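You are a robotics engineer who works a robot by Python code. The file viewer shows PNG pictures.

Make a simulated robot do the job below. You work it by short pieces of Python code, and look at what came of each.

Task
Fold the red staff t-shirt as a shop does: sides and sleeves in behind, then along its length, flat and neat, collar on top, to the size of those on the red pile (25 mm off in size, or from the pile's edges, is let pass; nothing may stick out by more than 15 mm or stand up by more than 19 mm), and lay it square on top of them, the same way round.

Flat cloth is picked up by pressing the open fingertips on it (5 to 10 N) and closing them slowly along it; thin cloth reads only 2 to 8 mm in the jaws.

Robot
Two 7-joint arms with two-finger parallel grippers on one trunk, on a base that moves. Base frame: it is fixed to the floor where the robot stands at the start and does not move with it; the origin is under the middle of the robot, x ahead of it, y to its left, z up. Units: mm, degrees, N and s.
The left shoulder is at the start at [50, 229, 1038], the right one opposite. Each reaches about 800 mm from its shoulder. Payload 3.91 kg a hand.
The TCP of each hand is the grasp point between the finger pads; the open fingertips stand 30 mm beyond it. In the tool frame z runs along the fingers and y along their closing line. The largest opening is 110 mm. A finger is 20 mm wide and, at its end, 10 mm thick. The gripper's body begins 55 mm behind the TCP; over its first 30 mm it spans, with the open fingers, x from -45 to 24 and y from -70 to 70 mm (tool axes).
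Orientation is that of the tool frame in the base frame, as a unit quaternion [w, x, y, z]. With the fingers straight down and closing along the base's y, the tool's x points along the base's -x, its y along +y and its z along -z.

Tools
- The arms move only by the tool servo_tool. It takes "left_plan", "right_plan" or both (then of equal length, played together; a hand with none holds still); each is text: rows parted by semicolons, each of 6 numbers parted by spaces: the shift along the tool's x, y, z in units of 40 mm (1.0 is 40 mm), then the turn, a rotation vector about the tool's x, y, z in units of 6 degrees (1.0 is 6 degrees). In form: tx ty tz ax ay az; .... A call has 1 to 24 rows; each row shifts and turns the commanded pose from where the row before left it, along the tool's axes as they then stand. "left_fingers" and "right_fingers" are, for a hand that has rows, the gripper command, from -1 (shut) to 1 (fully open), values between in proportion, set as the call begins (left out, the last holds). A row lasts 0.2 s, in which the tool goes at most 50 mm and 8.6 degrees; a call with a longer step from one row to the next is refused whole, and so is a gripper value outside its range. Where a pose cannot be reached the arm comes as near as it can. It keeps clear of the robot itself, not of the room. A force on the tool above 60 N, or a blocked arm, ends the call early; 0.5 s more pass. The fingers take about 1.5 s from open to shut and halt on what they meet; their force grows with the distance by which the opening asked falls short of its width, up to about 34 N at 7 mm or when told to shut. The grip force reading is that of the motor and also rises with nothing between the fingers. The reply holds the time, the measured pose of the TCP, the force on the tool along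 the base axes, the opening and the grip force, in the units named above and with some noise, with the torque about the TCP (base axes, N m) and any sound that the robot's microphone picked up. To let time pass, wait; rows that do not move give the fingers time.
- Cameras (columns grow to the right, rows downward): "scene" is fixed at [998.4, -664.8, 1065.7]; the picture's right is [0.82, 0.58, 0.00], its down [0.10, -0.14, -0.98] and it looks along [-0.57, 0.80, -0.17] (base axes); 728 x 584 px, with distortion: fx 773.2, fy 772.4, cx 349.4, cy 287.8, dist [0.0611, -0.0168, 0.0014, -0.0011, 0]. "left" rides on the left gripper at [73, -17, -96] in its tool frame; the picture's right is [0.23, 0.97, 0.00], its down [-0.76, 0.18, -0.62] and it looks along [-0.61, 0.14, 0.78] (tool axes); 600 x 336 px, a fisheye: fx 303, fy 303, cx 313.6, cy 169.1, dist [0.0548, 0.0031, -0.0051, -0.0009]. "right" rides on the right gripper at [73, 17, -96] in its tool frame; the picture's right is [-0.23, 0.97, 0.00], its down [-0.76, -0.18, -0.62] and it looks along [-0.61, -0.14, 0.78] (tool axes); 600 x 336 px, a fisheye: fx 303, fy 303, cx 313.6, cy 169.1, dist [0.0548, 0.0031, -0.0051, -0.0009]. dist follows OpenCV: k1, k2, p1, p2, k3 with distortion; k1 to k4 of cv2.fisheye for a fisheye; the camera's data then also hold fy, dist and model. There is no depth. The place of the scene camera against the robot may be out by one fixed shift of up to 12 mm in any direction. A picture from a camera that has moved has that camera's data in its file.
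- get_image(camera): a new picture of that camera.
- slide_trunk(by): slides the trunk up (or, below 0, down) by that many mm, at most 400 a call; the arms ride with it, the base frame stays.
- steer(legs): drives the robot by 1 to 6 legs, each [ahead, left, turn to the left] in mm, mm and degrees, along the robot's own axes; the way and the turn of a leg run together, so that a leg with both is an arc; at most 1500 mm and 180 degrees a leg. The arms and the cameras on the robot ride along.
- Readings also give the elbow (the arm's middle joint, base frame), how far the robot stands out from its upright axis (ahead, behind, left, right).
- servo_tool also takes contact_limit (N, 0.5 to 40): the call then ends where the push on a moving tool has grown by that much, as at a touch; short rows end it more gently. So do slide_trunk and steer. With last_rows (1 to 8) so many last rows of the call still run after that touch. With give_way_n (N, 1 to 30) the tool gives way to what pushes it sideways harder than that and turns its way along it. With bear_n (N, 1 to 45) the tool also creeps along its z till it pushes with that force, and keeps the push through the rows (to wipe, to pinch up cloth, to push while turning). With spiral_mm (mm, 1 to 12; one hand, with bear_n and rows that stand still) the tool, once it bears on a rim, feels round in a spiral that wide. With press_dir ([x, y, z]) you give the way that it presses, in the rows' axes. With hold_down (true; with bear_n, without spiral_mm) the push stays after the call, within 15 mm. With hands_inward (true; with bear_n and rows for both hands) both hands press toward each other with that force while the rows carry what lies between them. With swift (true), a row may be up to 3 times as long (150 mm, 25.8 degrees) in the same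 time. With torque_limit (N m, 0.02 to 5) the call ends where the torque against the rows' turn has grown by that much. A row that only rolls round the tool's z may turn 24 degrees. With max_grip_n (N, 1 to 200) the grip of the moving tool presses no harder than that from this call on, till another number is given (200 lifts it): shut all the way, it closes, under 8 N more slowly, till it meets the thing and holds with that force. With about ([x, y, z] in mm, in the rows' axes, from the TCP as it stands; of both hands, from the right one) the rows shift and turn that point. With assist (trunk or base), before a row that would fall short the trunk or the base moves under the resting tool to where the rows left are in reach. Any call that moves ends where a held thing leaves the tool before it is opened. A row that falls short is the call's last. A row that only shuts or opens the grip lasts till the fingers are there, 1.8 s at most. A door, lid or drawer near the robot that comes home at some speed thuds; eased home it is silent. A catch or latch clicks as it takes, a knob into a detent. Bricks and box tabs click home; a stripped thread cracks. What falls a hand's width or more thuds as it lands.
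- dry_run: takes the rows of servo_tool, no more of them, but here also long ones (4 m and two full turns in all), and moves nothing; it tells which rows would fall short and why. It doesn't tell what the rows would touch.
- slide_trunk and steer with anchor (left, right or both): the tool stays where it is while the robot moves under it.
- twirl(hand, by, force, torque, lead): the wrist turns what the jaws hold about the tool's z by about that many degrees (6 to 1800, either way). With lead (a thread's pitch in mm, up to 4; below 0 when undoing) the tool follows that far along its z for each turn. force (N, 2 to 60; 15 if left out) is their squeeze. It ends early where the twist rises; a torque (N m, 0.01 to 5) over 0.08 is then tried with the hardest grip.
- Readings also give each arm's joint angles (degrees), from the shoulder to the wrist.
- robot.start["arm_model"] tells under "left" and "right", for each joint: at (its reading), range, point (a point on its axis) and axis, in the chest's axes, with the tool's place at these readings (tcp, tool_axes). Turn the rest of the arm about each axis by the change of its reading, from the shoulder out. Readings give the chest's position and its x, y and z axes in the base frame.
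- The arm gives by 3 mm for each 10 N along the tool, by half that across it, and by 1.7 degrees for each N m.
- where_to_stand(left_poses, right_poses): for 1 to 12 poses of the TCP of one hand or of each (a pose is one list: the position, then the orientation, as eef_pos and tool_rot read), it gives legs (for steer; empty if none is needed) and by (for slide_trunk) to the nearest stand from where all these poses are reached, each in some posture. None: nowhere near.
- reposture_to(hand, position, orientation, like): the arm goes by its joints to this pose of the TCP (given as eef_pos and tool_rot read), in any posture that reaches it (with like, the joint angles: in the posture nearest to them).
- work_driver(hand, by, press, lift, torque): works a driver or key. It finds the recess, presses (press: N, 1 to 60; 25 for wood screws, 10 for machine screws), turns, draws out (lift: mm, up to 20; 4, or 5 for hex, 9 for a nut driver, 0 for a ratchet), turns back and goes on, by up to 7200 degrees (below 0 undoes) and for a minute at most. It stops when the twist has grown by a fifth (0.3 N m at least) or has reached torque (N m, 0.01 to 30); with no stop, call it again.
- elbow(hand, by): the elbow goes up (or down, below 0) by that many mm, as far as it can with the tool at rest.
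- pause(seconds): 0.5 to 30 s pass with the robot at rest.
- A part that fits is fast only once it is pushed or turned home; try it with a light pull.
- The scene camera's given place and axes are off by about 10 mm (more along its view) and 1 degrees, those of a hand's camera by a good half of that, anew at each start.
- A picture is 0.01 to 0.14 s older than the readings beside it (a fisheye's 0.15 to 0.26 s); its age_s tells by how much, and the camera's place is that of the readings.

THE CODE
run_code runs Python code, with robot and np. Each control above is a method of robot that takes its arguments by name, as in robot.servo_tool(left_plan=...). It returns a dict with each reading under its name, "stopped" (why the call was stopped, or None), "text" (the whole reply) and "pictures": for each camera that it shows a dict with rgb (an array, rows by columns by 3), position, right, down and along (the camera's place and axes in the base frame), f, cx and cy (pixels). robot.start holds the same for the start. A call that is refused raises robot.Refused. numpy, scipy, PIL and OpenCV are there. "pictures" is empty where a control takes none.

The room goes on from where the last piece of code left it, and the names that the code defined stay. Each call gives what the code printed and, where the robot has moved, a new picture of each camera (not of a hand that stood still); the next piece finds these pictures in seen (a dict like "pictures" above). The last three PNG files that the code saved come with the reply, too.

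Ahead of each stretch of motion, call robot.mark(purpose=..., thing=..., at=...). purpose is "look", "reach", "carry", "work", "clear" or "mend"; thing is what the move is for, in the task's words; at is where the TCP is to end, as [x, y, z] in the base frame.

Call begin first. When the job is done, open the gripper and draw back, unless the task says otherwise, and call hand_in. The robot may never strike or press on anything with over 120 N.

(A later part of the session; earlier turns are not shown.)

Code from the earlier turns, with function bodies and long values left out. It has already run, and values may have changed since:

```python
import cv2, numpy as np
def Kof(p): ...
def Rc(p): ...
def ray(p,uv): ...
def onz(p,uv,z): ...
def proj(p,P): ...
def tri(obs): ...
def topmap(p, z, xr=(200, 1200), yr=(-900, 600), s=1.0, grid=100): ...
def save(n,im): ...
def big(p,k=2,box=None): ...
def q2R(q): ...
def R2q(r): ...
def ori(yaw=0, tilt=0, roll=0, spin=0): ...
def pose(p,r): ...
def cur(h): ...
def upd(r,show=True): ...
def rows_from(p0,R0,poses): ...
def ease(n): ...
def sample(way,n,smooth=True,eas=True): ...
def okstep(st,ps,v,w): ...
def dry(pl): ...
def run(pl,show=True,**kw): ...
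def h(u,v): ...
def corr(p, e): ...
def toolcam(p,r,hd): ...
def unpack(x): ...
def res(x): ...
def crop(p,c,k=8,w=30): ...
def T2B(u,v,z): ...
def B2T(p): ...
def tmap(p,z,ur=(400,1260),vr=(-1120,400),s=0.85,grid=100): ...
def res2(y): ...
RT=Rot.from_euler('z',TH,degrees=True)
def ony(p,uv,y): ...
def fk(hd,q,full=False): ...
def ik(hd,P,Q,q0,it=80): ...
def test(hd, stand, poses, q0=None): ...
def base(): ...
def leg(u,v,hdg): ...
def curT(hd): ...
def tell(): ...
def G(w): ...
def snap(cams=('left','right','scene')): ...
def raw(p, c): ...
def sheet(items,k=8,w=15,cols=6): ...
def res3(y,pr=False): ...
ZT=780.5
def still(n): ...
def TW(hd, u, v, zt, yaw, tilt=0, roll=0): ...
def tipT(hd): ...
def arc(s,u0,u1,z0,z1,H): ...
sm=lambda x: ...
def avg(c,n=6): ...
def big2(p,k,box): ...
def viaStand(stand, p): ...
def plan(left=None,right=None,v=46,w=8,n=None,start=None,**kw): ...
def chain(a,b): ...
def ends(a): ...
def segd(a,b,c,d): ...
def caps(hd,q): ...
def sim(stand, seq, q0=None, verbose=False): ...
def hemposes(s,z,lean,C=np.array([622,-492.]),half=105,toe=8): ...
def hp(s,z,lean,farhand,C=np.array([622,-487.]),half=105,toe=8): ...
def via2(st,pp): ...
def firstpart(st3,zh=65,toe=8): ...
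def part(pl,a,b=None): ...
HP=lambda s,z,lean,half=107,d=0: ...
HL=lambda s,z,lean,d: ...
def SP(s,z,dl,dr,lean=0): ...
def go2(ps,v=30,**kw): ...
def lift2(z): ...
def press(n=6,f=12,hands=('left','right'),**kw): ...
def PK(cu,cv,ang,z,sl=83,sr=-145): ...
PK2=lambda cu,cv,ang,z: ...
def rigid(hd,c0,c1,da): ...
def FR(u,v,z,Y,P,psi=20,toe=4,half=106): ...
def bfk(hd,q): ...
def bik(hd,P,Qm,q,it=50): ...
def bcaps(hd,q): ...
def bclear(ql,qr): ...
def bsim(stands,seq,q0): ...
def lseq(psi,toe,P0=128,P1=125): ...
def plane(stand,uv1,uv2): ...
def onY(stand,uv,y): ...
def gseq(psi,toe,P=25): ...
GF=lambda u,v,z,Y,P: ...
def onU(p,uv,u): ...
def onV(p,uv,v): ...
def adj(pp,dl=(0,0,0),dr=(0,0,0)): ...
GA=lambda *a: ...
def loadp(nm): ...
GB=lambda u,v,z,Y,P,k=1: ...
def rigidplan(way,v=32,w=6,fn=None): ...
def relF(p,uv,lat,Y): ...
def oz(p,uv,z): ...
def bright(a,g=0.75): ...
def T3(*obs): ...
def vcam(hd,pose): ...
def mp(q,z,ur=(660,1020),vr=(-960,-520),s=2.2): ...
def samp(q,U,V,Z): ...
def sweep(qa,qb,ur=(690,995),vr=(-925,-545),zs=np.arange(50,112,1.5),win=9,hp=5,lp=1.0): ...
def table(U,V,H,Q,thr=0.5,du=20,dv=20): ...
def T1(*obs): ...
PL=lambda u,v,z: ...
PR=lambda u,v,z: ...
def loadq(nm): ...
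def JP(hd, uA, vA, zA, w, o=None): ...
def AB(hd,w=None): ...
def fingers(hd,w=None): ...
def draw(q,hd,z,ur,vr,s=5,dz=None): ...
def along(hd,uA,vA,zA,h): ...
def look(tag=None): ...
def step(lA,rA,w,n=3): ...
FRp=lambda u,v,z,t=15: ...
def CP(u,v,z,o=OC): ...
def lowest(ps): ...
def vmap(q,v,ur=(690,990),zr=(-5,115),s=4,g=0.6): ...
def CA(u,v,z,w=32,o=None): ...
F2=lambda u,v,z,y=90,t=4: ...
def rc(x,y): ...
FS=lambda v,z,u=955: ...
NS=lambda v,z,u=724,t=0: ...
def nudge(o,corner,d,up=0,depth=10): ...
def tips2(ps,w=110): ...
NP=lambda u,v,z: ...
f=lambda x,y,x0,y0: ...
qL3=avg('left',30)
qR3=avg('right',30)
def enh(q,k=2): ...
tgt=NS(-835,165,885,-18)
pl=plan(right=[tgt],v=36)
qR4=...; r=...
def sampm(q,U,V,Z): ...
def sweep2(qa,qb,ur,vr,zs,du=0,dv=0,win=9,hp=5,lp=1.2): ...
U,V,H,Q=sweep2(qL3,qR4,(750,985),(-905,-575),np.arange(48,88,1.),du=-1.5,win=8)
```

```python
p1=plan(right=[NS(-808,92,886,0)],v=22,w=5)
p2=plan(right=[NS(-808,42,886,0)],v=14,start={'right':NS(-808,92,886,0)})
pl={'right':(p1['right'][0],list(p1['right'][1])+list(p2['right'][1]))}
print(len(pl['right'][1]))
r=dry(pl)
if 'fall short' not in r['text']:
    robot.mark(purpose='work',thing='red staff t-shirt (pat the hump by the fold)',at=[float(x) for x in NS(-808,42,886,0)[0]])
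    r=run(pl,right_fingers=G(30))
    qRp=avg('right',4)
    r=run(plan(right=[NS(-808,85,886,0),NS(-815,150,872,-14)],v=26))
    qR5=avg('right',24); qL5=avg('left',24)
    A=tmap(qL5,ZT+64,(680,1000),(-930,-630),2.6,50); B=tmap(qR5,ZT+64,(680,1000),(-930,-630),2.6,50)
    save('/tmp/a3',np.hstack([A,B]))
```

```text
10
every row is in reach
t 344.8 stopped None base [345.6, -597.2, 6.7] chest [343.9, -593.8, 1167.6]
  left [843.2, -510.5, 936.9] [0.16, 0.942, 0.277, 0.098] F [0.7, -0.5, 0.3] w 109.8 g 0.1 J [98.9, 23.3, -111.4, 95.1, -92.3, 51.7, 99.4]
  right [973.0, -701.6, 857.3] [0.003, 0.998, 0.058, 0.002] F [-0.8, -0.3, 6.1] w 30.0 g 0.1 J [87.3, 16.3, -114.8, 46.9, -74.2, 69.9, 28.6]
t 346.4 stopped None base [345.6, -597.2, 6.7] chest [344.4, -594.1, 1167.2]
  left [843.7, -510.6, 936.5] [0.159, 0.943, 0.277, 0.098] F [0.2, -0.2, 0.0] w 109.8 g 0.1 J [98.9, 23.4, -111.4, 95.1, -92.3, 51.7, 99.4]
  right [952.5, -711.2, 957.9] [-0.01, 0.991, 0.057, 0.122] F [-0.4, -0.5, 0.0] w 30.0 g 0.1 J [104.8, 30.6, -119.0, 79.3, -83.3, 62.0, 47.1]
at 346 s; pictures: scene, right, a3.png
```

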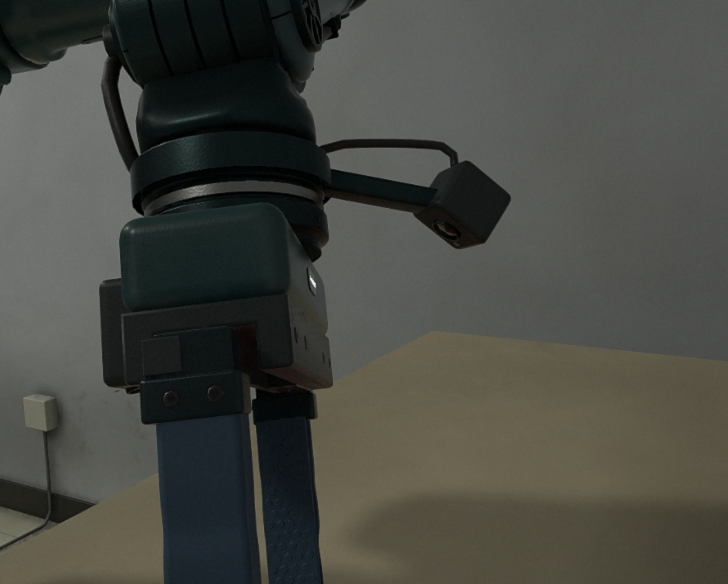

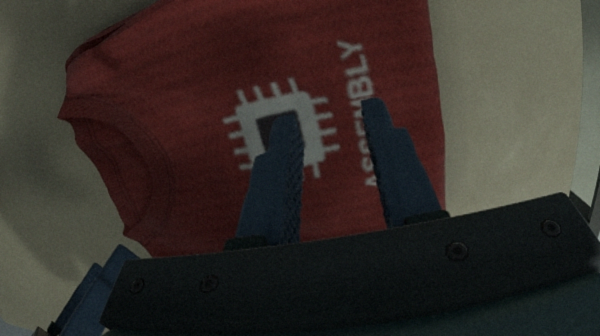

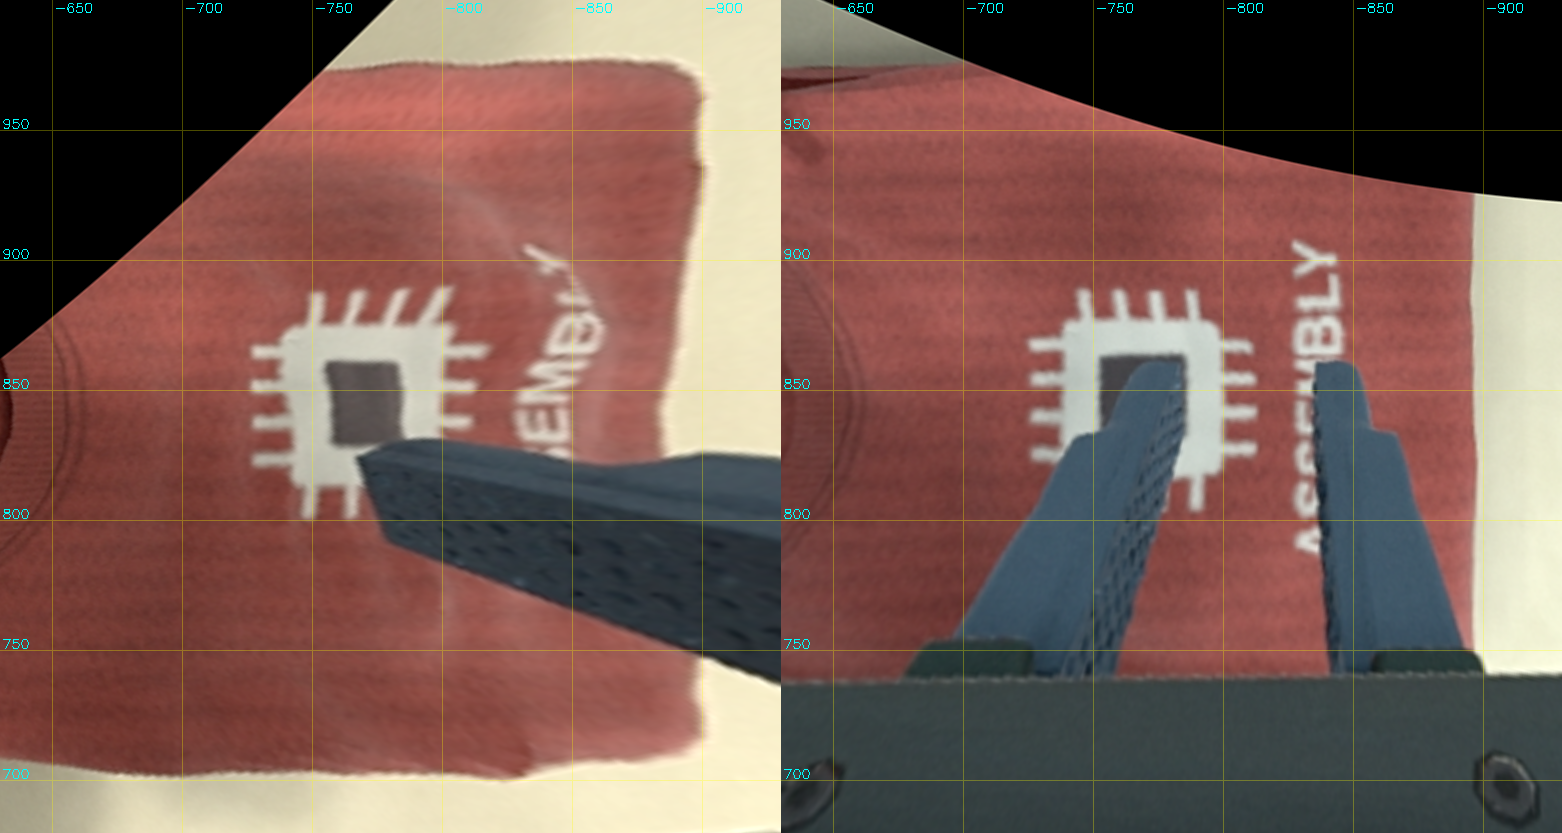

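```python
tgt=NS(-815,150,745,-22)
pl=plan(right=[tgt],v=30)
r=dry(pl)
if 'fall short' not in r['text']:
    robot.mark(purpose='clear',thing='red staff t-shirt',at=[float(x) for x in tgt[0]])
    r=run(pl,right_fingers=1)
    qR6=avg('right',30); qL6=avg('left',30)
    A=tmap(qL6,ZT+64,(670,850),(-930,-630),3,50); B=tmap(qR6,ZT+64,(670,850),(-930,-630),3,50)
    save('/tmp/a3',np.hstack([A,B]))
    print(np.round(B2T(np.array(qR6['position']))-[0,0,ZT]))
    best=max((sweep2(qL6,qR6,(695,810),(-905,-575),np.arange(48,92,1.),du=du,win=7) for du in(-3,-2,-1,0,1)),key=lambda x:x[3].mean())
    table(*best,0.4,8,12)
```

```text
every row is in reach
t 348.1 stopped None base [345.7, -597.2, 6.7] chest [344.4, -594.0, 1166.8]
  left [843.6, -510.6, 936.5] [0.159, 0.943, 0.276, 0.097] F [0.8, -0.2, 0.0] w 109.8 g 0.0 J [98.9, 23.4, -111.3, 95.1, -92.3, 51.8, 99.4]
  right [822.1, -726.1, 960.3] [-0.01, 0.981, 0.057, 0.187] F [-0.3, -0.1, 0.1] w 109.8 g 0.1 J [112.9, 45.8, -123.2, 119.5, -106.4, 62.0, 77.8]
[ 766. -826.  297.]
   u\v -580 -592 -604 -616 -628 -640 -652 -664 -676 -688 -700 -712 -724 -736 -748 -760 -772 -784 -796 -808 -820 -832 -844 -856 -868 -880 -892 -904
   805   58   58   65   66   67   67   68   68   67   66   64   65   66   66    .    .    .    .    .    .    .    .    .    .    .    .    .    .
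   797   57    .   64   66   67   67   68   68   67   64   63   64   65   66   66   66   48   50    .    .    .    .    .    .    .    .    .    .
   789   57   61   63   65   66   67   67   67   65   63   63   63   64   66   66   67   68    .    .    .    .    .    .    .    .    .    .    .
   781   57   61   83   63   65   66   66   65   64   63   62   63   63   66   66   67   68   68   60    .    .    .    .    .    .    .    .    .
   773   57   83   83   63   64   66   65   65   64   63   62   62   62    .   66   67   68    .   60   60   60    .    .    .    .    .    .    .
   765   57   57    .   62   63   65   65   65   64   63   62   62   62   62    .   67   67    .    .   60   66   65   66    .    .    .    .    .
   757   55   56    .   62   62   65   65   64   64   64   63   63   62   62   62    .   67    .    .    .   66   66   66   68    .    .    .    .
   749   55    .    .   61   62    .   64   64   64   64   64   63   62   62   62   62    .    .   65   65   66   66   66   68    .    .   49    .
   741    .    .    .   61   61   61    .   64   64   64   78    .   63   62   62   62   62   64   64   64   65   66   67    .    .    .   61    .
   733    .    .    .    .    .    .    .   64   64    .    .    .    .    .   66    .   62    .   65    .    .    .    .    .   70    .   60    .
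   725    .    .    .    .    .    .    .    .   81    .    .    .    .    .    .    .    .   68   87    .    .    .   63    .    .    .   60    .
   717    .    .    .    .    .    .    .    .    .    .    .    .    .    .   71   70   69   68   70    .   74   64   64    .    .    .   53    .
   709    .    .    .    .    .    .    .    .    .    .    .    .    .    .    .    .    .   68    .   52   52   64    .    .    .    .    .    .
   701    .    .    .    .    .    .    .    .    .    .    .    .    .    .    .    .    .    .    .   51    .    .    .    .    .    .    .    .
at 348 s; pictures: scene, right, a3.png
```

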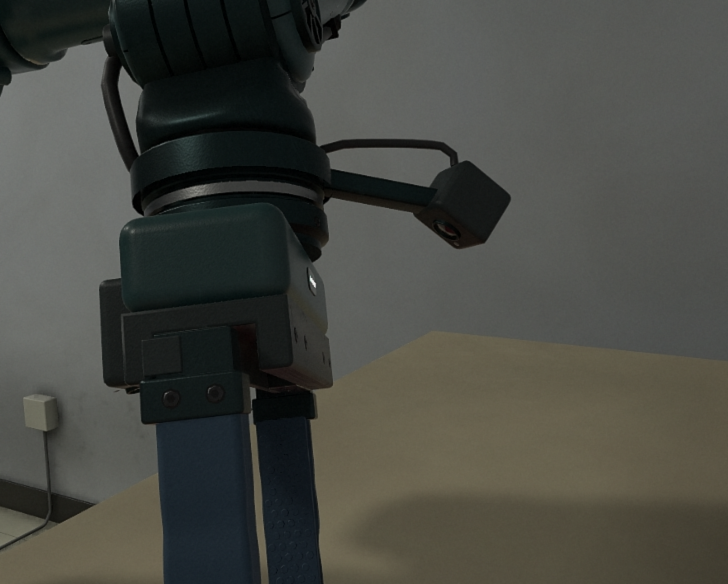

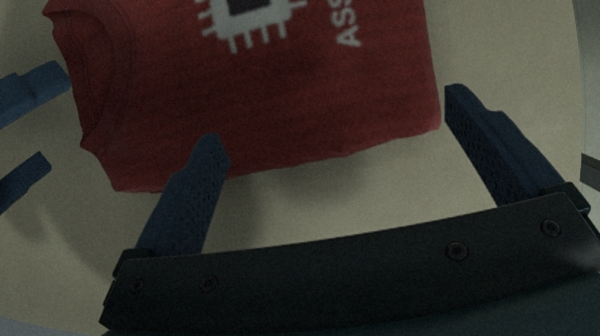

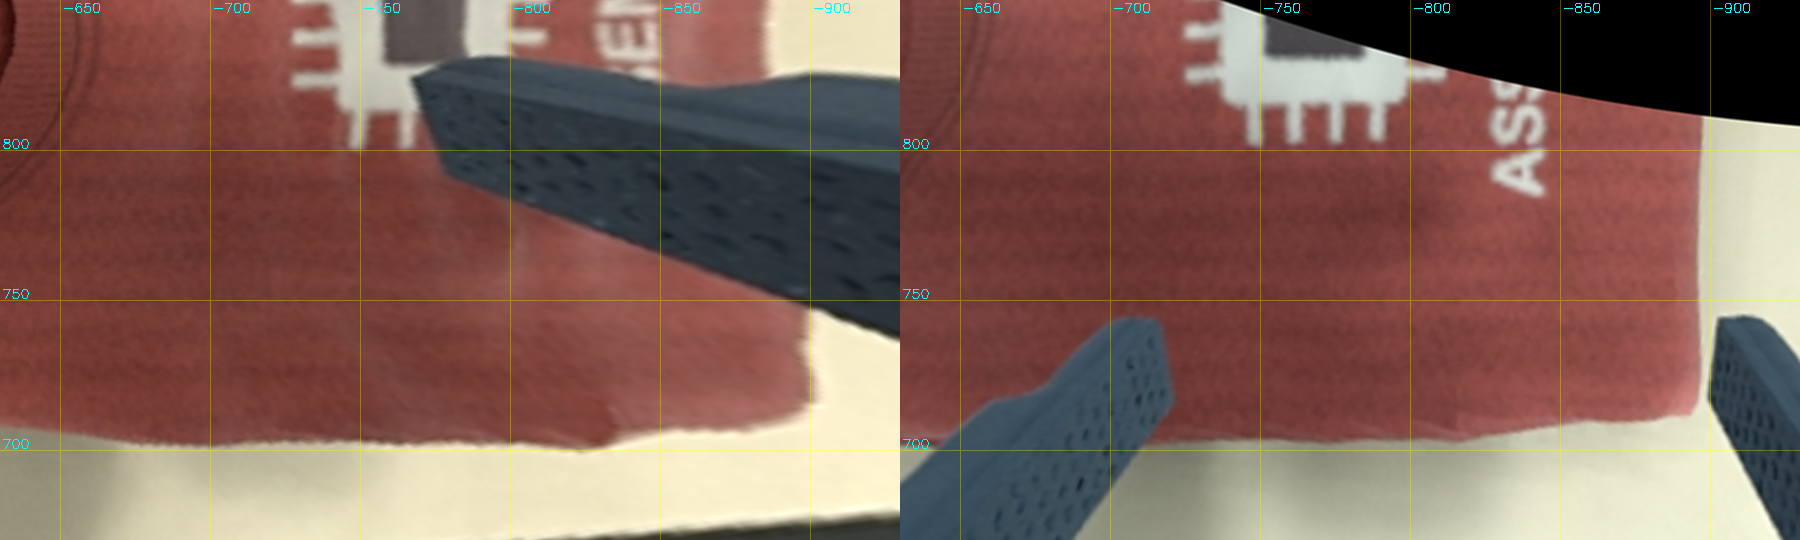

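```python
def camat(hd,pose):
    p,o=pose; s=1 if hd=='left' else -1
    q=dict(qL6 if hd=='left' else qR6)
    q['position']=p+o.apply([73,-17*s,-96]); q['right']=o.apply([0.23*s,0.97,0]); q['down']=o.apply([-0.76,0.18*s,-0.62]); q['along']=o.apply([-0.61,0.14*s,0.78])
    return q
pts=np.array([[712,-575,50],[770,-552,58],[705,-700,65],[705,-815,75],[712,-897,60],[712,-910,0],[920,-547,62],[975,-895,60]],float)
PW=RT.apply(pts+[0,0,ZT])
cands={'L1':('left',TW('left',620,-540,170,-165,-35,12)),'L2':('left',TW('left',620,-520,150,-155,-40,15)),'L3':('left',TW('left',640,-500,130,-140,-35,20)),
 'R1':('right',TW('right',630,-860,150,180,-48,0)),'R2':('right',TW('right',640,-900,130,160,-45,-10)),'R3':('right',TW('right',640,-940,120,145,-35,-20))}
for k,(hd,po) in cands.items():
    q=camat(hd,po); print(k,np.round(B2T(q['position'])-[0,0,ZT]),np.round(proj(q,PW)).astype(int).tolist())
    pl=plan(**{hd:[po]},v=40); print(len(pl[hd][1]),end=' '); dry(pl)
```

```text
L1 [ 596. -498.  307.] [[344, 61], [352, -2], [443, 129], [505, 174], [525, 191], [497, 188], [399, -96], [561, 45]]
7 left hand would fall short: row 7 (row 7: joint 4 at its end (1 is at the shoulder); short by 9.0 mm and 1.0 degrees; the last pose is in reach with the trunk moved by 50.0 mm; with assist the robot looks for a place from which the rows are in reach)
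L2 [ 575. -482.  283.] [[369, 98], [385, 37], [452, 180], [503, 232], [516, 252], [487, 247], [437, -42], [561, 114]]
7 left hand would fall short: row 7 (row 7: joint 4 at its end (1 is at the shoulder); short by 10.0 mm and 1.0 degrees; the last pose is in reach with the trunk moved by 50.0 mm; with assist the robot looks for a place from which the rows are in reach)
L3 [ 588. -458.  260.] [[376, 145], [409, 86], [433, 243], [466, 299], [473, 317], [445, 304], [478, 16], [547, 194]]
6 every row is in reach
R1 [ 585. -877.  290.] [[84, 142], [70, 100], [155, 116], [262, 80], [360, 59], [374, 86], [82, 8], [311, -107]]
5 right hand would fall short: row 3, 4, 5 (row 3: joint 4 at its end (1 is at the shoulder); short by 6.0 mm and 1.0 degrees; the last pose is in reach with the trunk moved by 100.0 mm; with assist the robot looks for a place from which the rows are in reach)
R2 [ 591. -926.  267.] [[97, 243], [73, 210], [141, 202], [212, 135], [298, 73], [332, 88], [53, 123], [201, -74]]
6 right hand would fall short: row 4, 5, 6 (row 4: joint 4 at its end (1 is at the shoulder); short by 6.0 mm and 1.0 degrees; the last pose is in reach with the trunk moved by 100.0 mm; with assist the robot looks for a place from which the rows are in reach)
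R3 [ 592. -987.  252.] [[149, 287], [122, 264], [169, 249], [203, 184], [257, 106], [304, 98], [81, 192], [138, -24]]
7 right hand would fall short: row 6, 7 (row 6: joint 4 at its end (1 is at the shoulder); short by 23.0 mm and 6.0 degrees; the last pose is in reach with the trunk moved by 50.0 mm; with assist the robot looks for a place from which the rows are in reach)
at 348 s; pictures: scene
```

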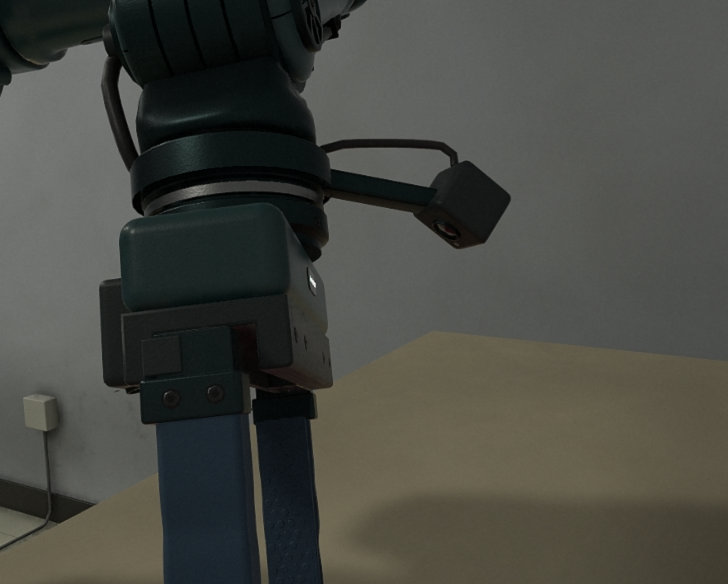

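```python
PLf=TW('left',742,-575,165,-162,-34,10); PRf=TW('right',775,-835,165,180,-52,0)
for hd,po in(('left',PLf),('right',PRf)):
    for back in(0,180):
        q=camat(hd,(po[0]+RT.apply([-back,0,0]),po[1])); print(hd,back,np.round(B2T(q['position'])-[0,0,ZT]),np.round(proj(q,PW)).astype(int).tolist())
pl=plan(left=[PLf],right=[PRf],v=30,w=6); print(len(pl['left'][1])); r=dry(pl)
```

```text
left 0 [ 720. -538.  304.] [[257, 161], [267, 86], [374, 231], [454, 270], [484, 278], [459, 264], [346, -48], [553, 106]]
left 180 [ 540. -538.  304.] [[352, -6], [362, -62], [452, 71], [517, 130], [537, 157], [508, 157], [410, -134], [573, 18]]
right 0 [ 721. -852.  302.] [[111, 272], [90, 222], [197, 276], [324, 264], [427, 237], [429, 234], [92, 103], [360, -17]]
right 180 [ 541. -852.  302.] [[112, 121], [100, 83], [188, 92], [294, 57], [381, 42], [391, 72], [113, 1], [331, -96]]
7
every row is in reach
at 348 s; pictures: scene
```

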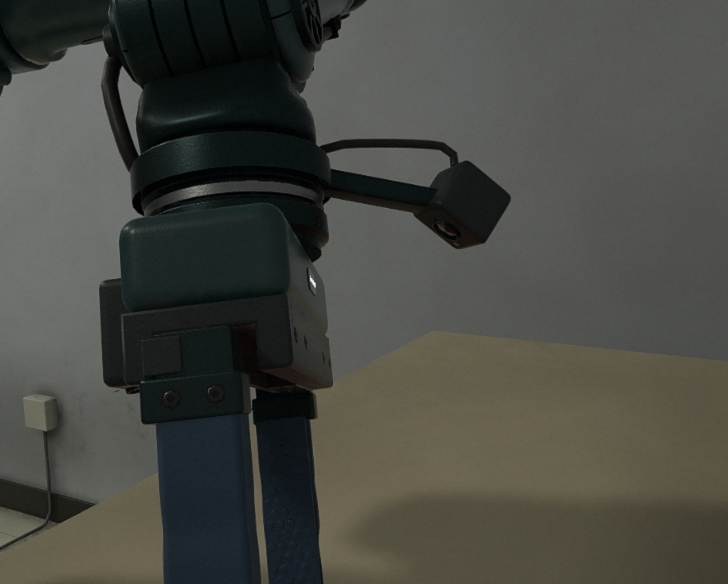

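```python
robot.mark(purpose='clear',thing='red staff t-shirt',at=[float(x) for x in PLf[0]])
r=run(pl)
qL7=avg('left',30); qR7=avg('right',30)
save('/tmp/a1',cv2.resize(bright(qL7['rgb'],0.6),None,fx=2,fy=2,interpolation=cv2.INTER_CUBIC))
save('/tmp/a2',cv2.resize(bright(qR7['rgb'],0.6),None,fx=2,fy=2,interpolation=cv2.INTER_CUBIC))
save('/tmp/a3',tmap(qL7,ZT+52,(680,860),(-680,-520),5,20))
```

```text
t 350.0 stopped None base [345.6, -597.2, 6.7] chest [344.5, -594.2, 1167.0]
  left [786.3, -489.5, 968.9] [0.022, 0.925, 0.226, 0.305] F [0.5, -0.1, 0.0] w 109.8 g 0.0 J [111.9, 17.9, -120.6, 118.5, -119.6, 69.1, 130.1]
  right [842.2, -742.9, 965.3] [-0.022, 0.897, 0.05, 0.439] F [-0.7, -0.1, 0.1] w 109.8 g 0.0 J [102.4, 54.0, -123.3, 130.9, -156.9, 67.1, 100.8]
at 350 s; pictures: scene, right, left, a1.png, a2.png, a3.png
```

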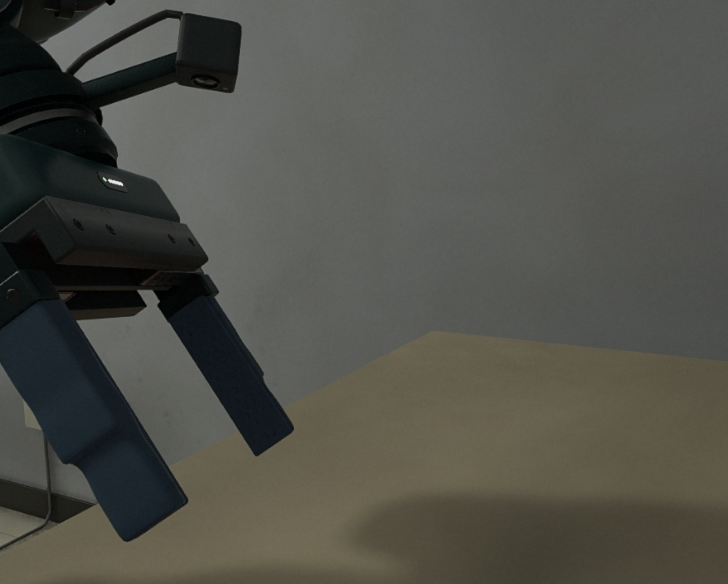

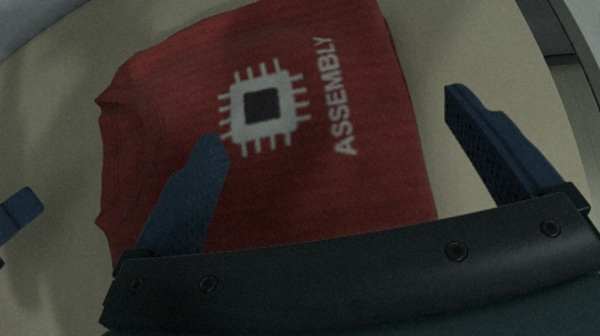

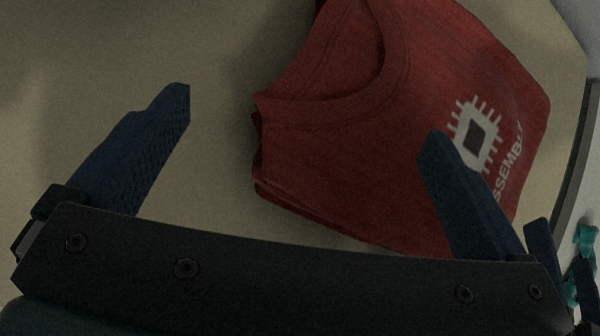

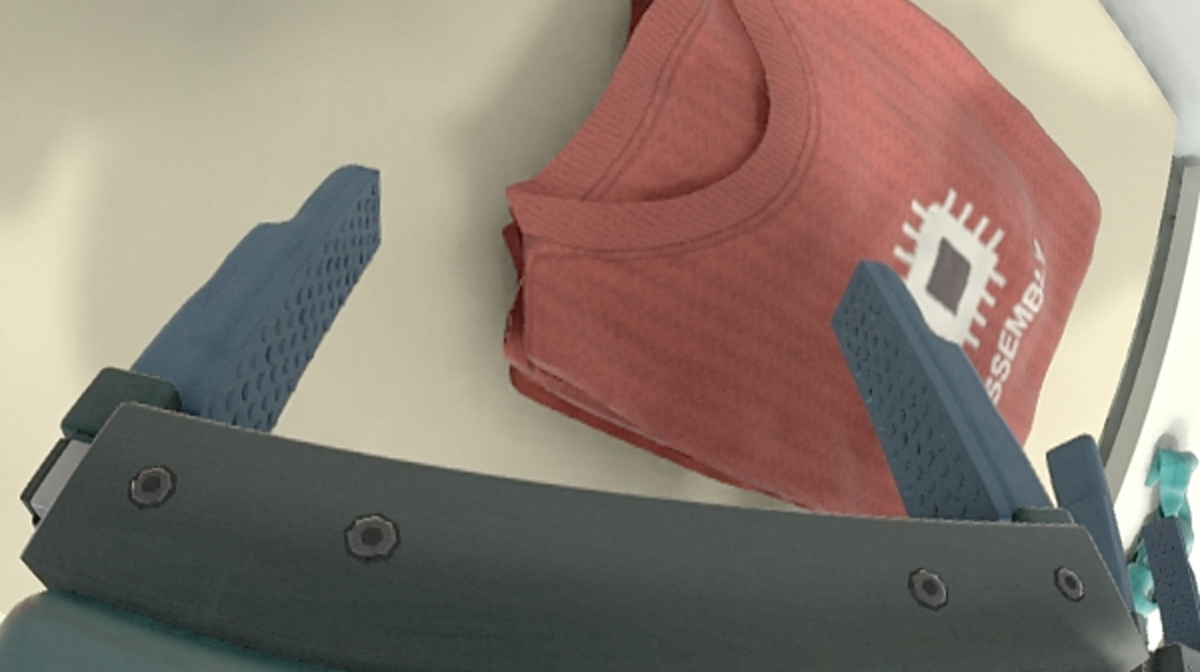

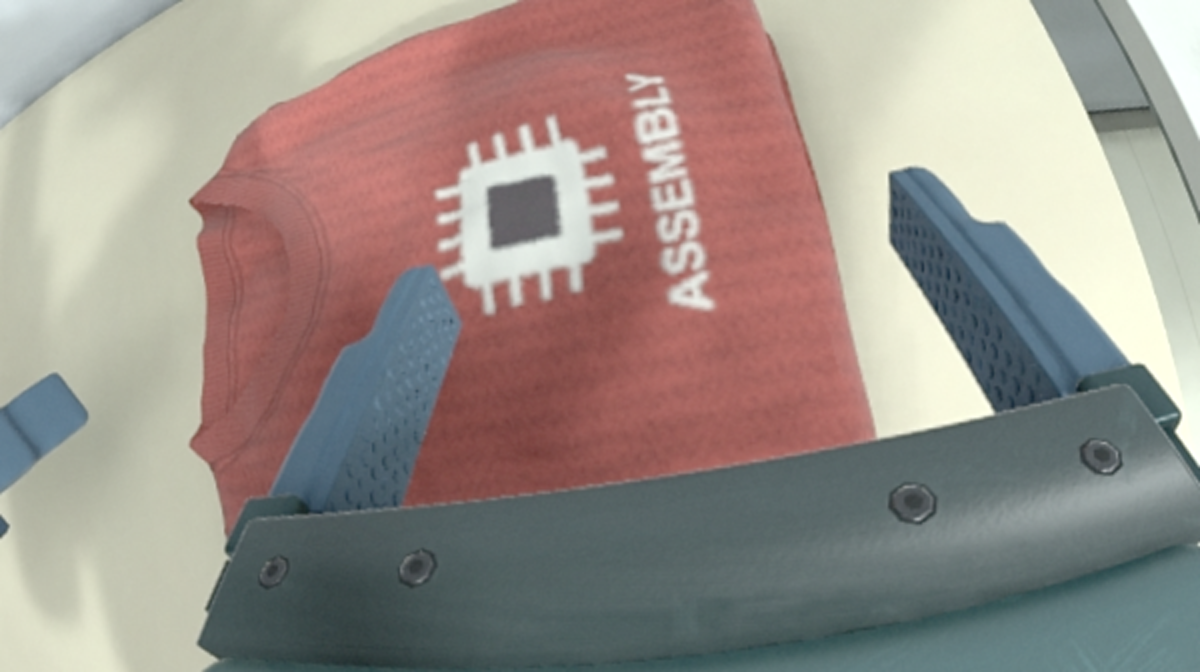

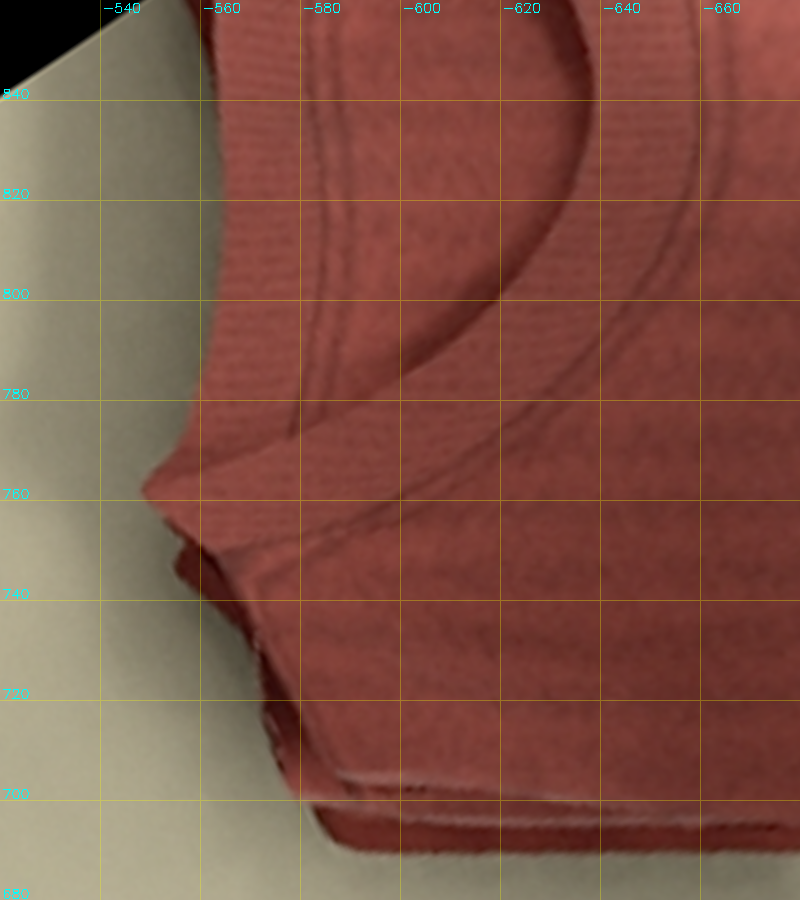

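```python
res=[(du,sweep2(qL7,qR7,(695,985),(-905,-545),np.arange(46,92,1.),du=du,win=8)) for du in(-8,-7,-6,-5,-4,-3,-2)]
print([(du,round(float(x[3].mean()),3)) for du,x in res])
du,best=max(res,key=lambda x:x[1][3].mean()); table(*best,0.4,12,15)
A=tmap(qL7,ZT+64,(680,1000),(-930,-530),2.2,50); B=tmap(qR7,ZT+64,(680,1000),(-930,-530),2.2,50)
save('/tmp/a3',np.hstack([A,B]))
```

```text
[(-8, 0.199), (-7, 0.195), (-6, 0.189), (-5, 0.182), (-4, 0.176), (-3, 0.173), (-2, 0.172)]
   u\v -550 -565 -580 -595 -610 -625 -640 -655 -670 -685 -700 -715 -730 -745 -760 -775 -790 -805 -820 -835 -850 -865 -880 -895
   980    .    .    .    .    .    .    .    .    .    .    .    .    .    .    .    .    .    .    .    .    .    .    .    .
   968    .    .    .    .    .    .    .    .    .    .    .    .    .    .    .    .    .    .    .    .    .    .    .    .
   956    .    .    .    .    .    .    .    .    .    .    .    .   64   65    .    .    .    .    .    .    .    .    .    .
   944    .    .    .    .    .    .    .    .    .    .    .    .   61   60    .    .    .    .    .    .    .    .    .    .
   932    .    .    .    .    .    .    .    .    .    .    .   57   60   60    .    .    .    .    .    .    .    .    .    .
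   920    .    .    .    .    .    .    .    .    .    .    .    .    .   60    .    .    .    .    .   60    .    .    .   52
   908    .    .    .    .    .    .    .    .    .   46    .    .    .    .    .    .   89    .    .    .   61    .    .   51
   896    .    .    .   60    .    .   61   62    .    .    .    .    .   66    .    .   89    .    .    .   63    .    .    .
   884    .    .    .    .   59   60   62   63    .    .    .    .   66    .    .    .   89    .    .    .    .    .    .    .
   872    .    .    .    .   60   61   62   63   64    .    .   63    .    .    .    .    .    .   65    .    .    .    .    .
   860    .    .    .   53    .   62   63   63   64    .   63   63    .    .    .    .    .    .    .    .    .    .    .    .
   848    .    .   54   53   88   63   63   63   63    .   63   64    .    .    .    .    .    .    .    .    .    .    .    .
   836    .   56   57   57   90   63   63   64   64   65   64    .    .    .    .    .    .    .    .    .    .    .   53   46
   824    .    .   58   58   91   88    .   65   65   65   82    .    .    .    .    .    .    .    .    .    .    .    .    .
   812    .   58   58   57    .    .   65   65   65   65    .    .    .    .    .    .    .    .    .    .    .   59    .    .
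   800    .   56   55    .    .    .   65   66   66    .    .    .    .    .    .    .    .    .    .    .    .    .    .    .
   788    .   55   55    .    .   63   65   66    .    .    .    .    .    .    .    .    .    .    .    .    .    .    .    .
   776    .   55   55    .   60   62   64    .    .    .    .    .    .    .    .    .    .    .    .    .    .    .    .    .
   764    .   53   53   54   59   61    .    .    .    .    .    .   58   58    .    .    .    .    .    .    .    .    .    .
   752    .    .   53   54   58    .    .    .    .    .    .   59   58   58   57    .    .    .    .    .    .    .    .    .
   740    .    .    .    .    .    .    .    .    .    .    .   60    .    .   57   57    .    .    .    .    .    .    .    .
   728    .    .    .    .    .    .    .    .    .    .    .   61   61    .    .    .    .    .    .    .    .    .    .    .
   716    .    .    .    .    .    .    .    .    .    .    .    .    .    .    .    .    .    .    .    .    .    .    .    .
   704    .    .    .    .    .    .    .    .    .    .    .    .    .    .    .    .    .    .    .    .    .    .    .    .
at 350 s; pictures: a3.png
```

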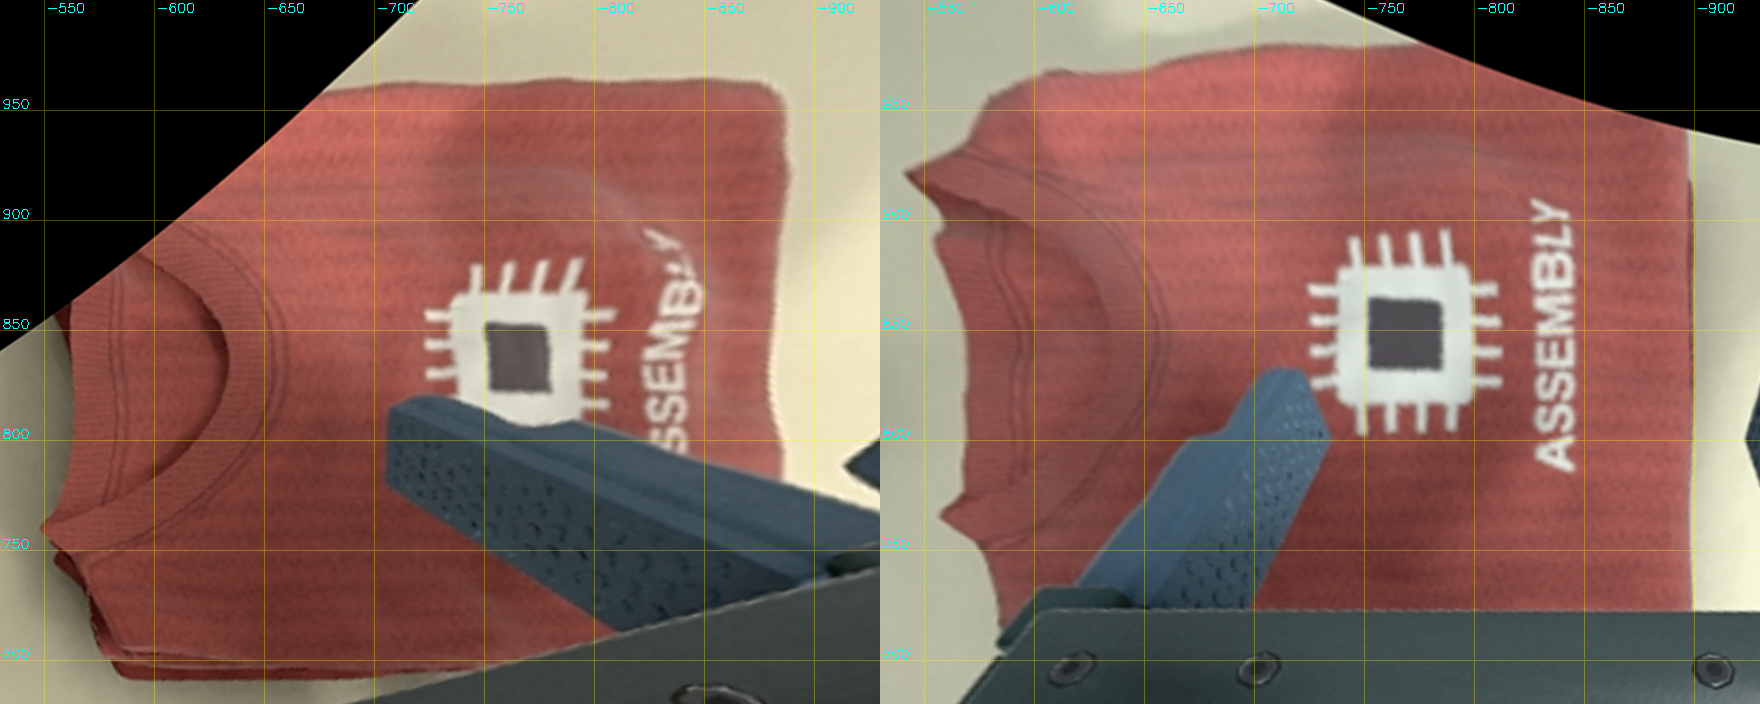

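```python
robot.mark(purpose='clear',thing='red staff t-shirt',at=[float(x) for x in PRf[0]+RT.apply([-170,0,0])])
r=upd(robot.steer(legs=[[-170,0,0]]))
print(r['stopped'])
qL8=avg('left',24); qR8=avg('right',24)
save('/tmp/a1',cv2.resize(bright(qL8['rgb'],0.6),None,fx=2,fy=2,interpolation=cv2.INTER_CUBIC))
save('/tmp/a2',cv2.resize(bright(qR8['rgb'],0.6),None,fx=2,fy=2,interpolation=cv2.INTER_CUBIC))
def umap(q,u,vr=(-930,-540),zr=(-10,110),s=3.5):
    V,Z=np.meshgrid(np.arange(vr[1],vr[0],-1/s),np.arange(zr[1],zr[0],-1/s))
    P=RT.apply(np.stack([np.full(V.size,u),V.ravel(),Z.ravel()+ZT],1)); uv=proj(q,P).astype('float32')
    im=cv2.remap(bright(q['rgb'],0.6),uv[:,0].reshape(V.shape),uv[:,1].reshape(V.shape),cv2.INTER_CUBIC)
    for z in range(0,zr[1],20):
        y=int((zr[1]-z)*s); cv2.line(im,(0,y),(im.shape[1],y),(90,160,0),1); cv2.putText(im,str(z),(2,y-2),0,0.4,(0,255,255),1)
    for v in range(-900,-540,50):
        x=int((vr[1]-v)*s); cv2.line(im,(x,0),(x,14),(255,255,0),1); cv2.putText(im,str(v),(x+2,24),0,0.4,(0,255,255),1)
    return im
save('/tmp/a3',np.vstack([umap(qR8,704),umap(qL8,698)]))
tell()
```

```text
t 351.7 stopped None base [181.1, -619.8, 7.1] chest [179.4, -614.2, 1167.3]
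  left [621.0, -508.7, 969.2] [0.022, 0.925, 0.226, 0.305] F [0.5, -0.4, 0.3] w 109.8 g 0.0 J [111.9, 17.9, -120.5, 118.4, -119.5, 69.1, 130.0]
  right [676.9, -762.2, 966.2] [-0.022, 0.897, 0.051, 0.439] F [-0.7, -0.2, 0.3] w 109.8 g 0.0 J [102.5, 54.0, -123.3, 131.0, -156.7, 67.1, 100.7]
None
left uvz [ 558.7 -576.5  969.2] z-axis [0.581, 0.031, -0.813] yaw -155.4 elbow [ 438.3 -320.4 1269.9]
right uvz [ 585.2 -834.7  966.2] z-axis [0.789, -0.006, -0.614] yaw -179.8 elbow [  355.6 -1099.1  1199. ]
base [ 109.  -636.5    0.5]
at 352 s; pictures: scene, right, left, a1.png, a2.png, a3.png
```

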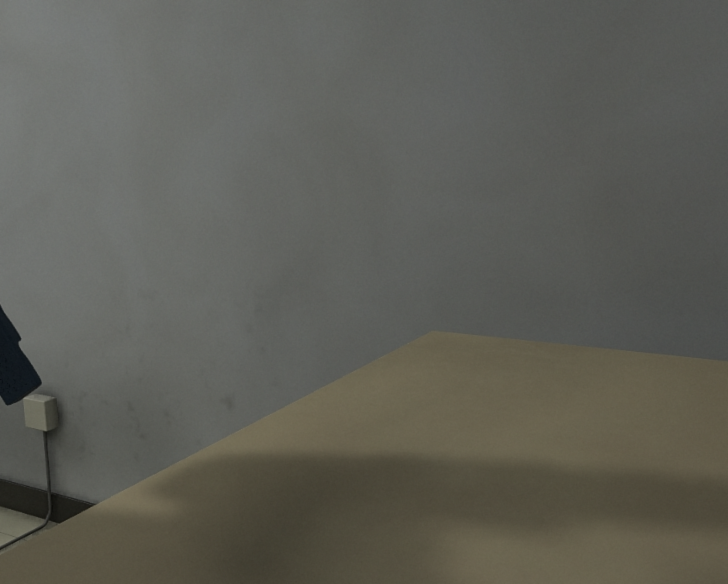

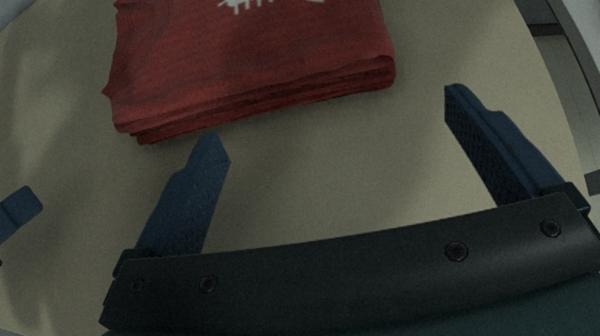

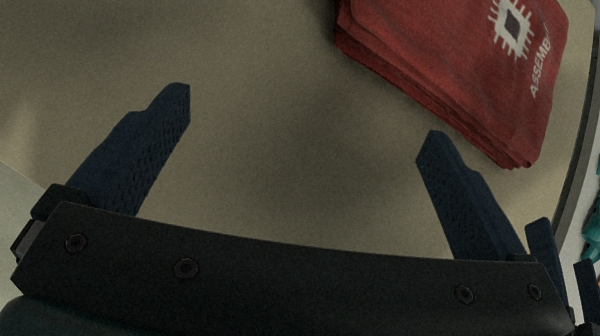

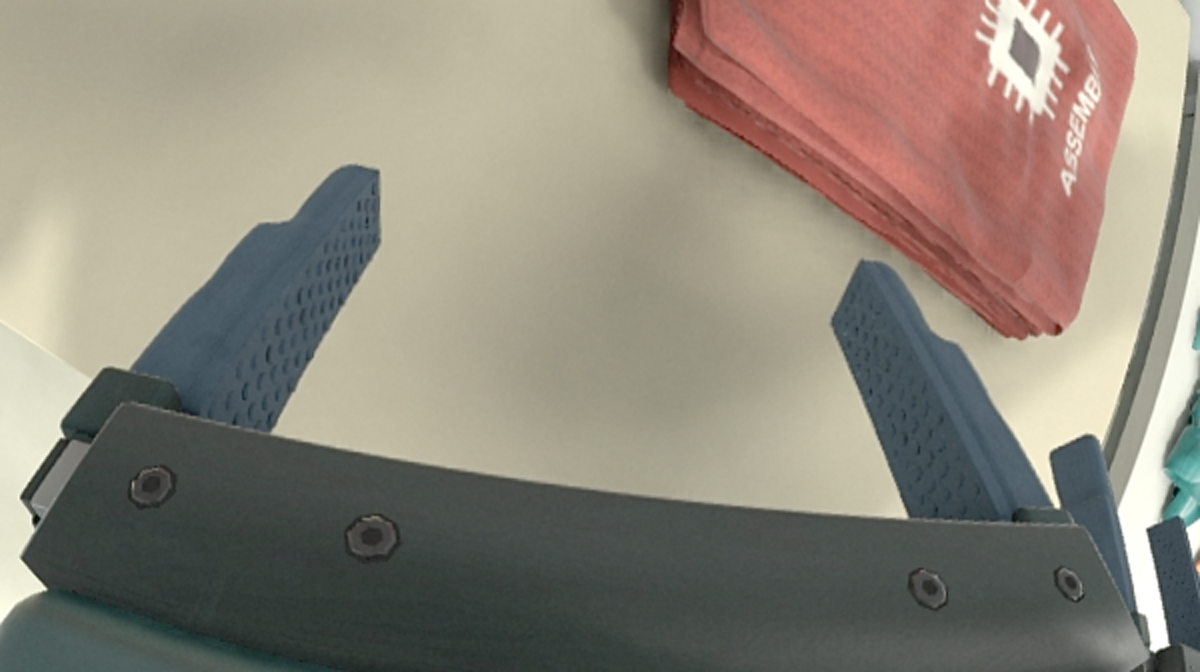

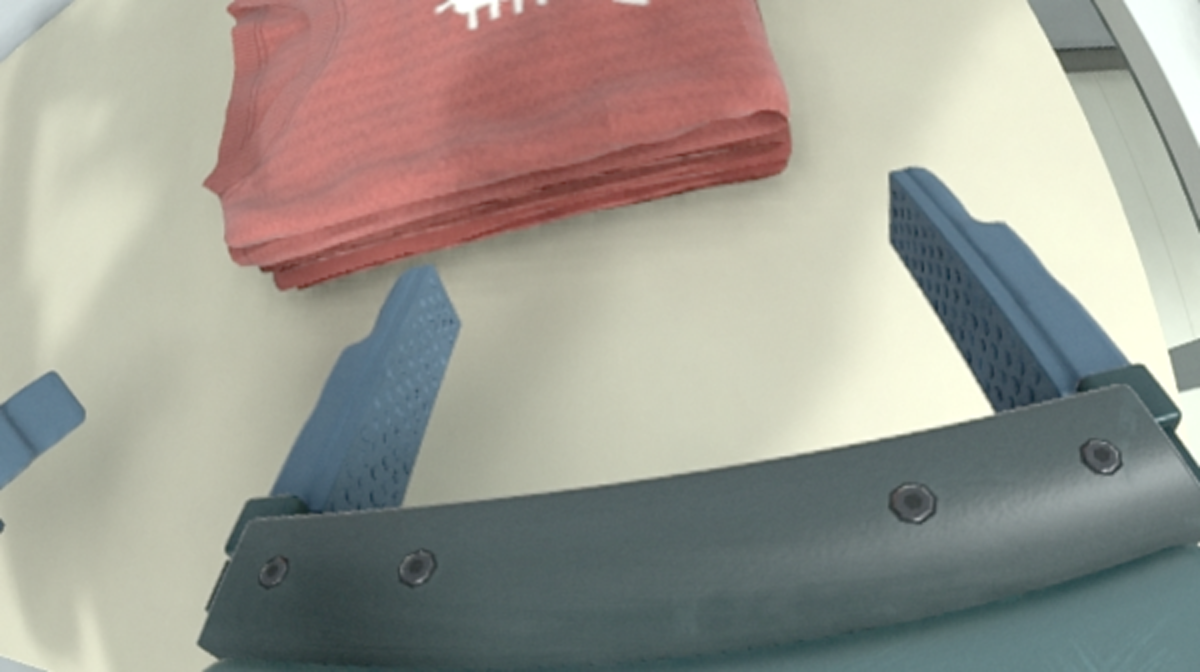

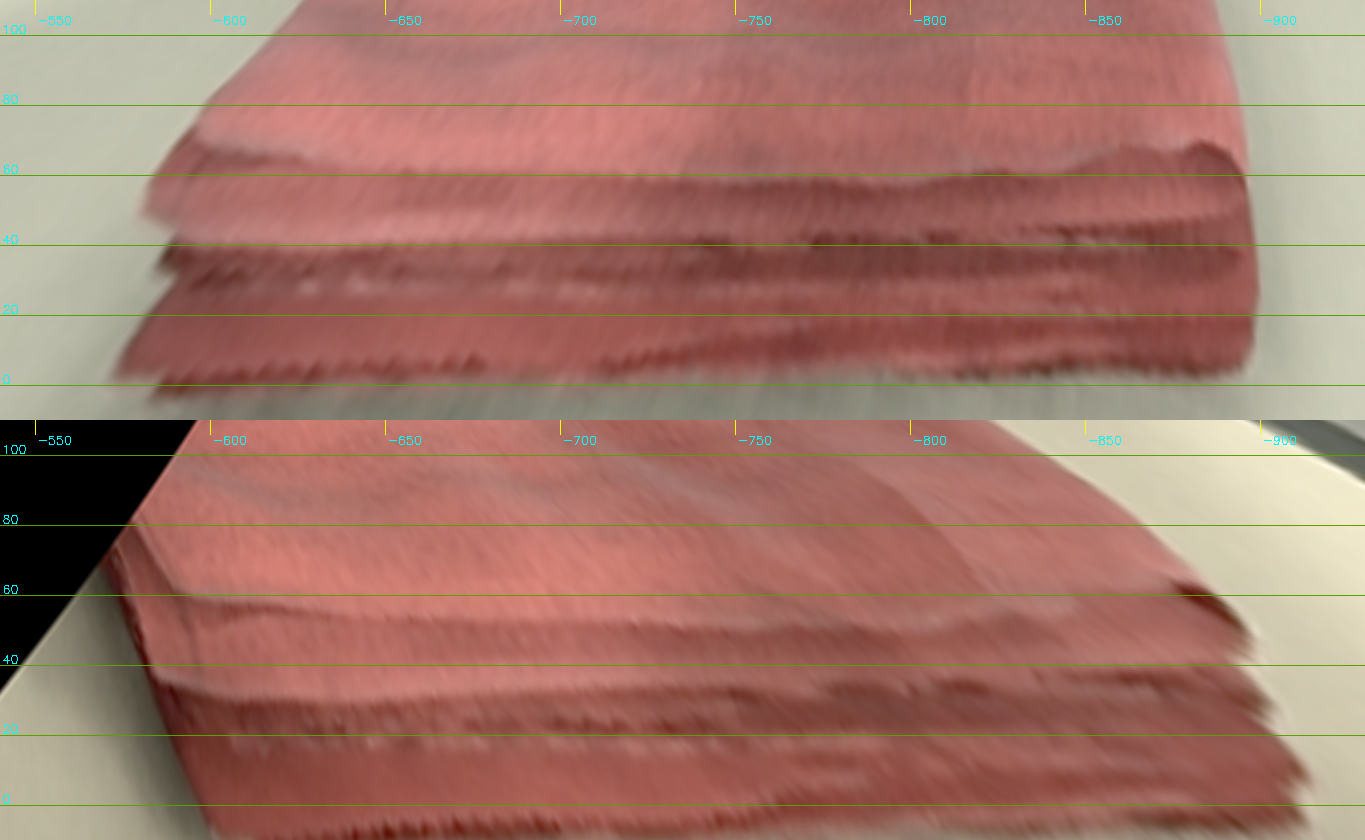

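Request:
hand_in()

```text
Handed in.
```

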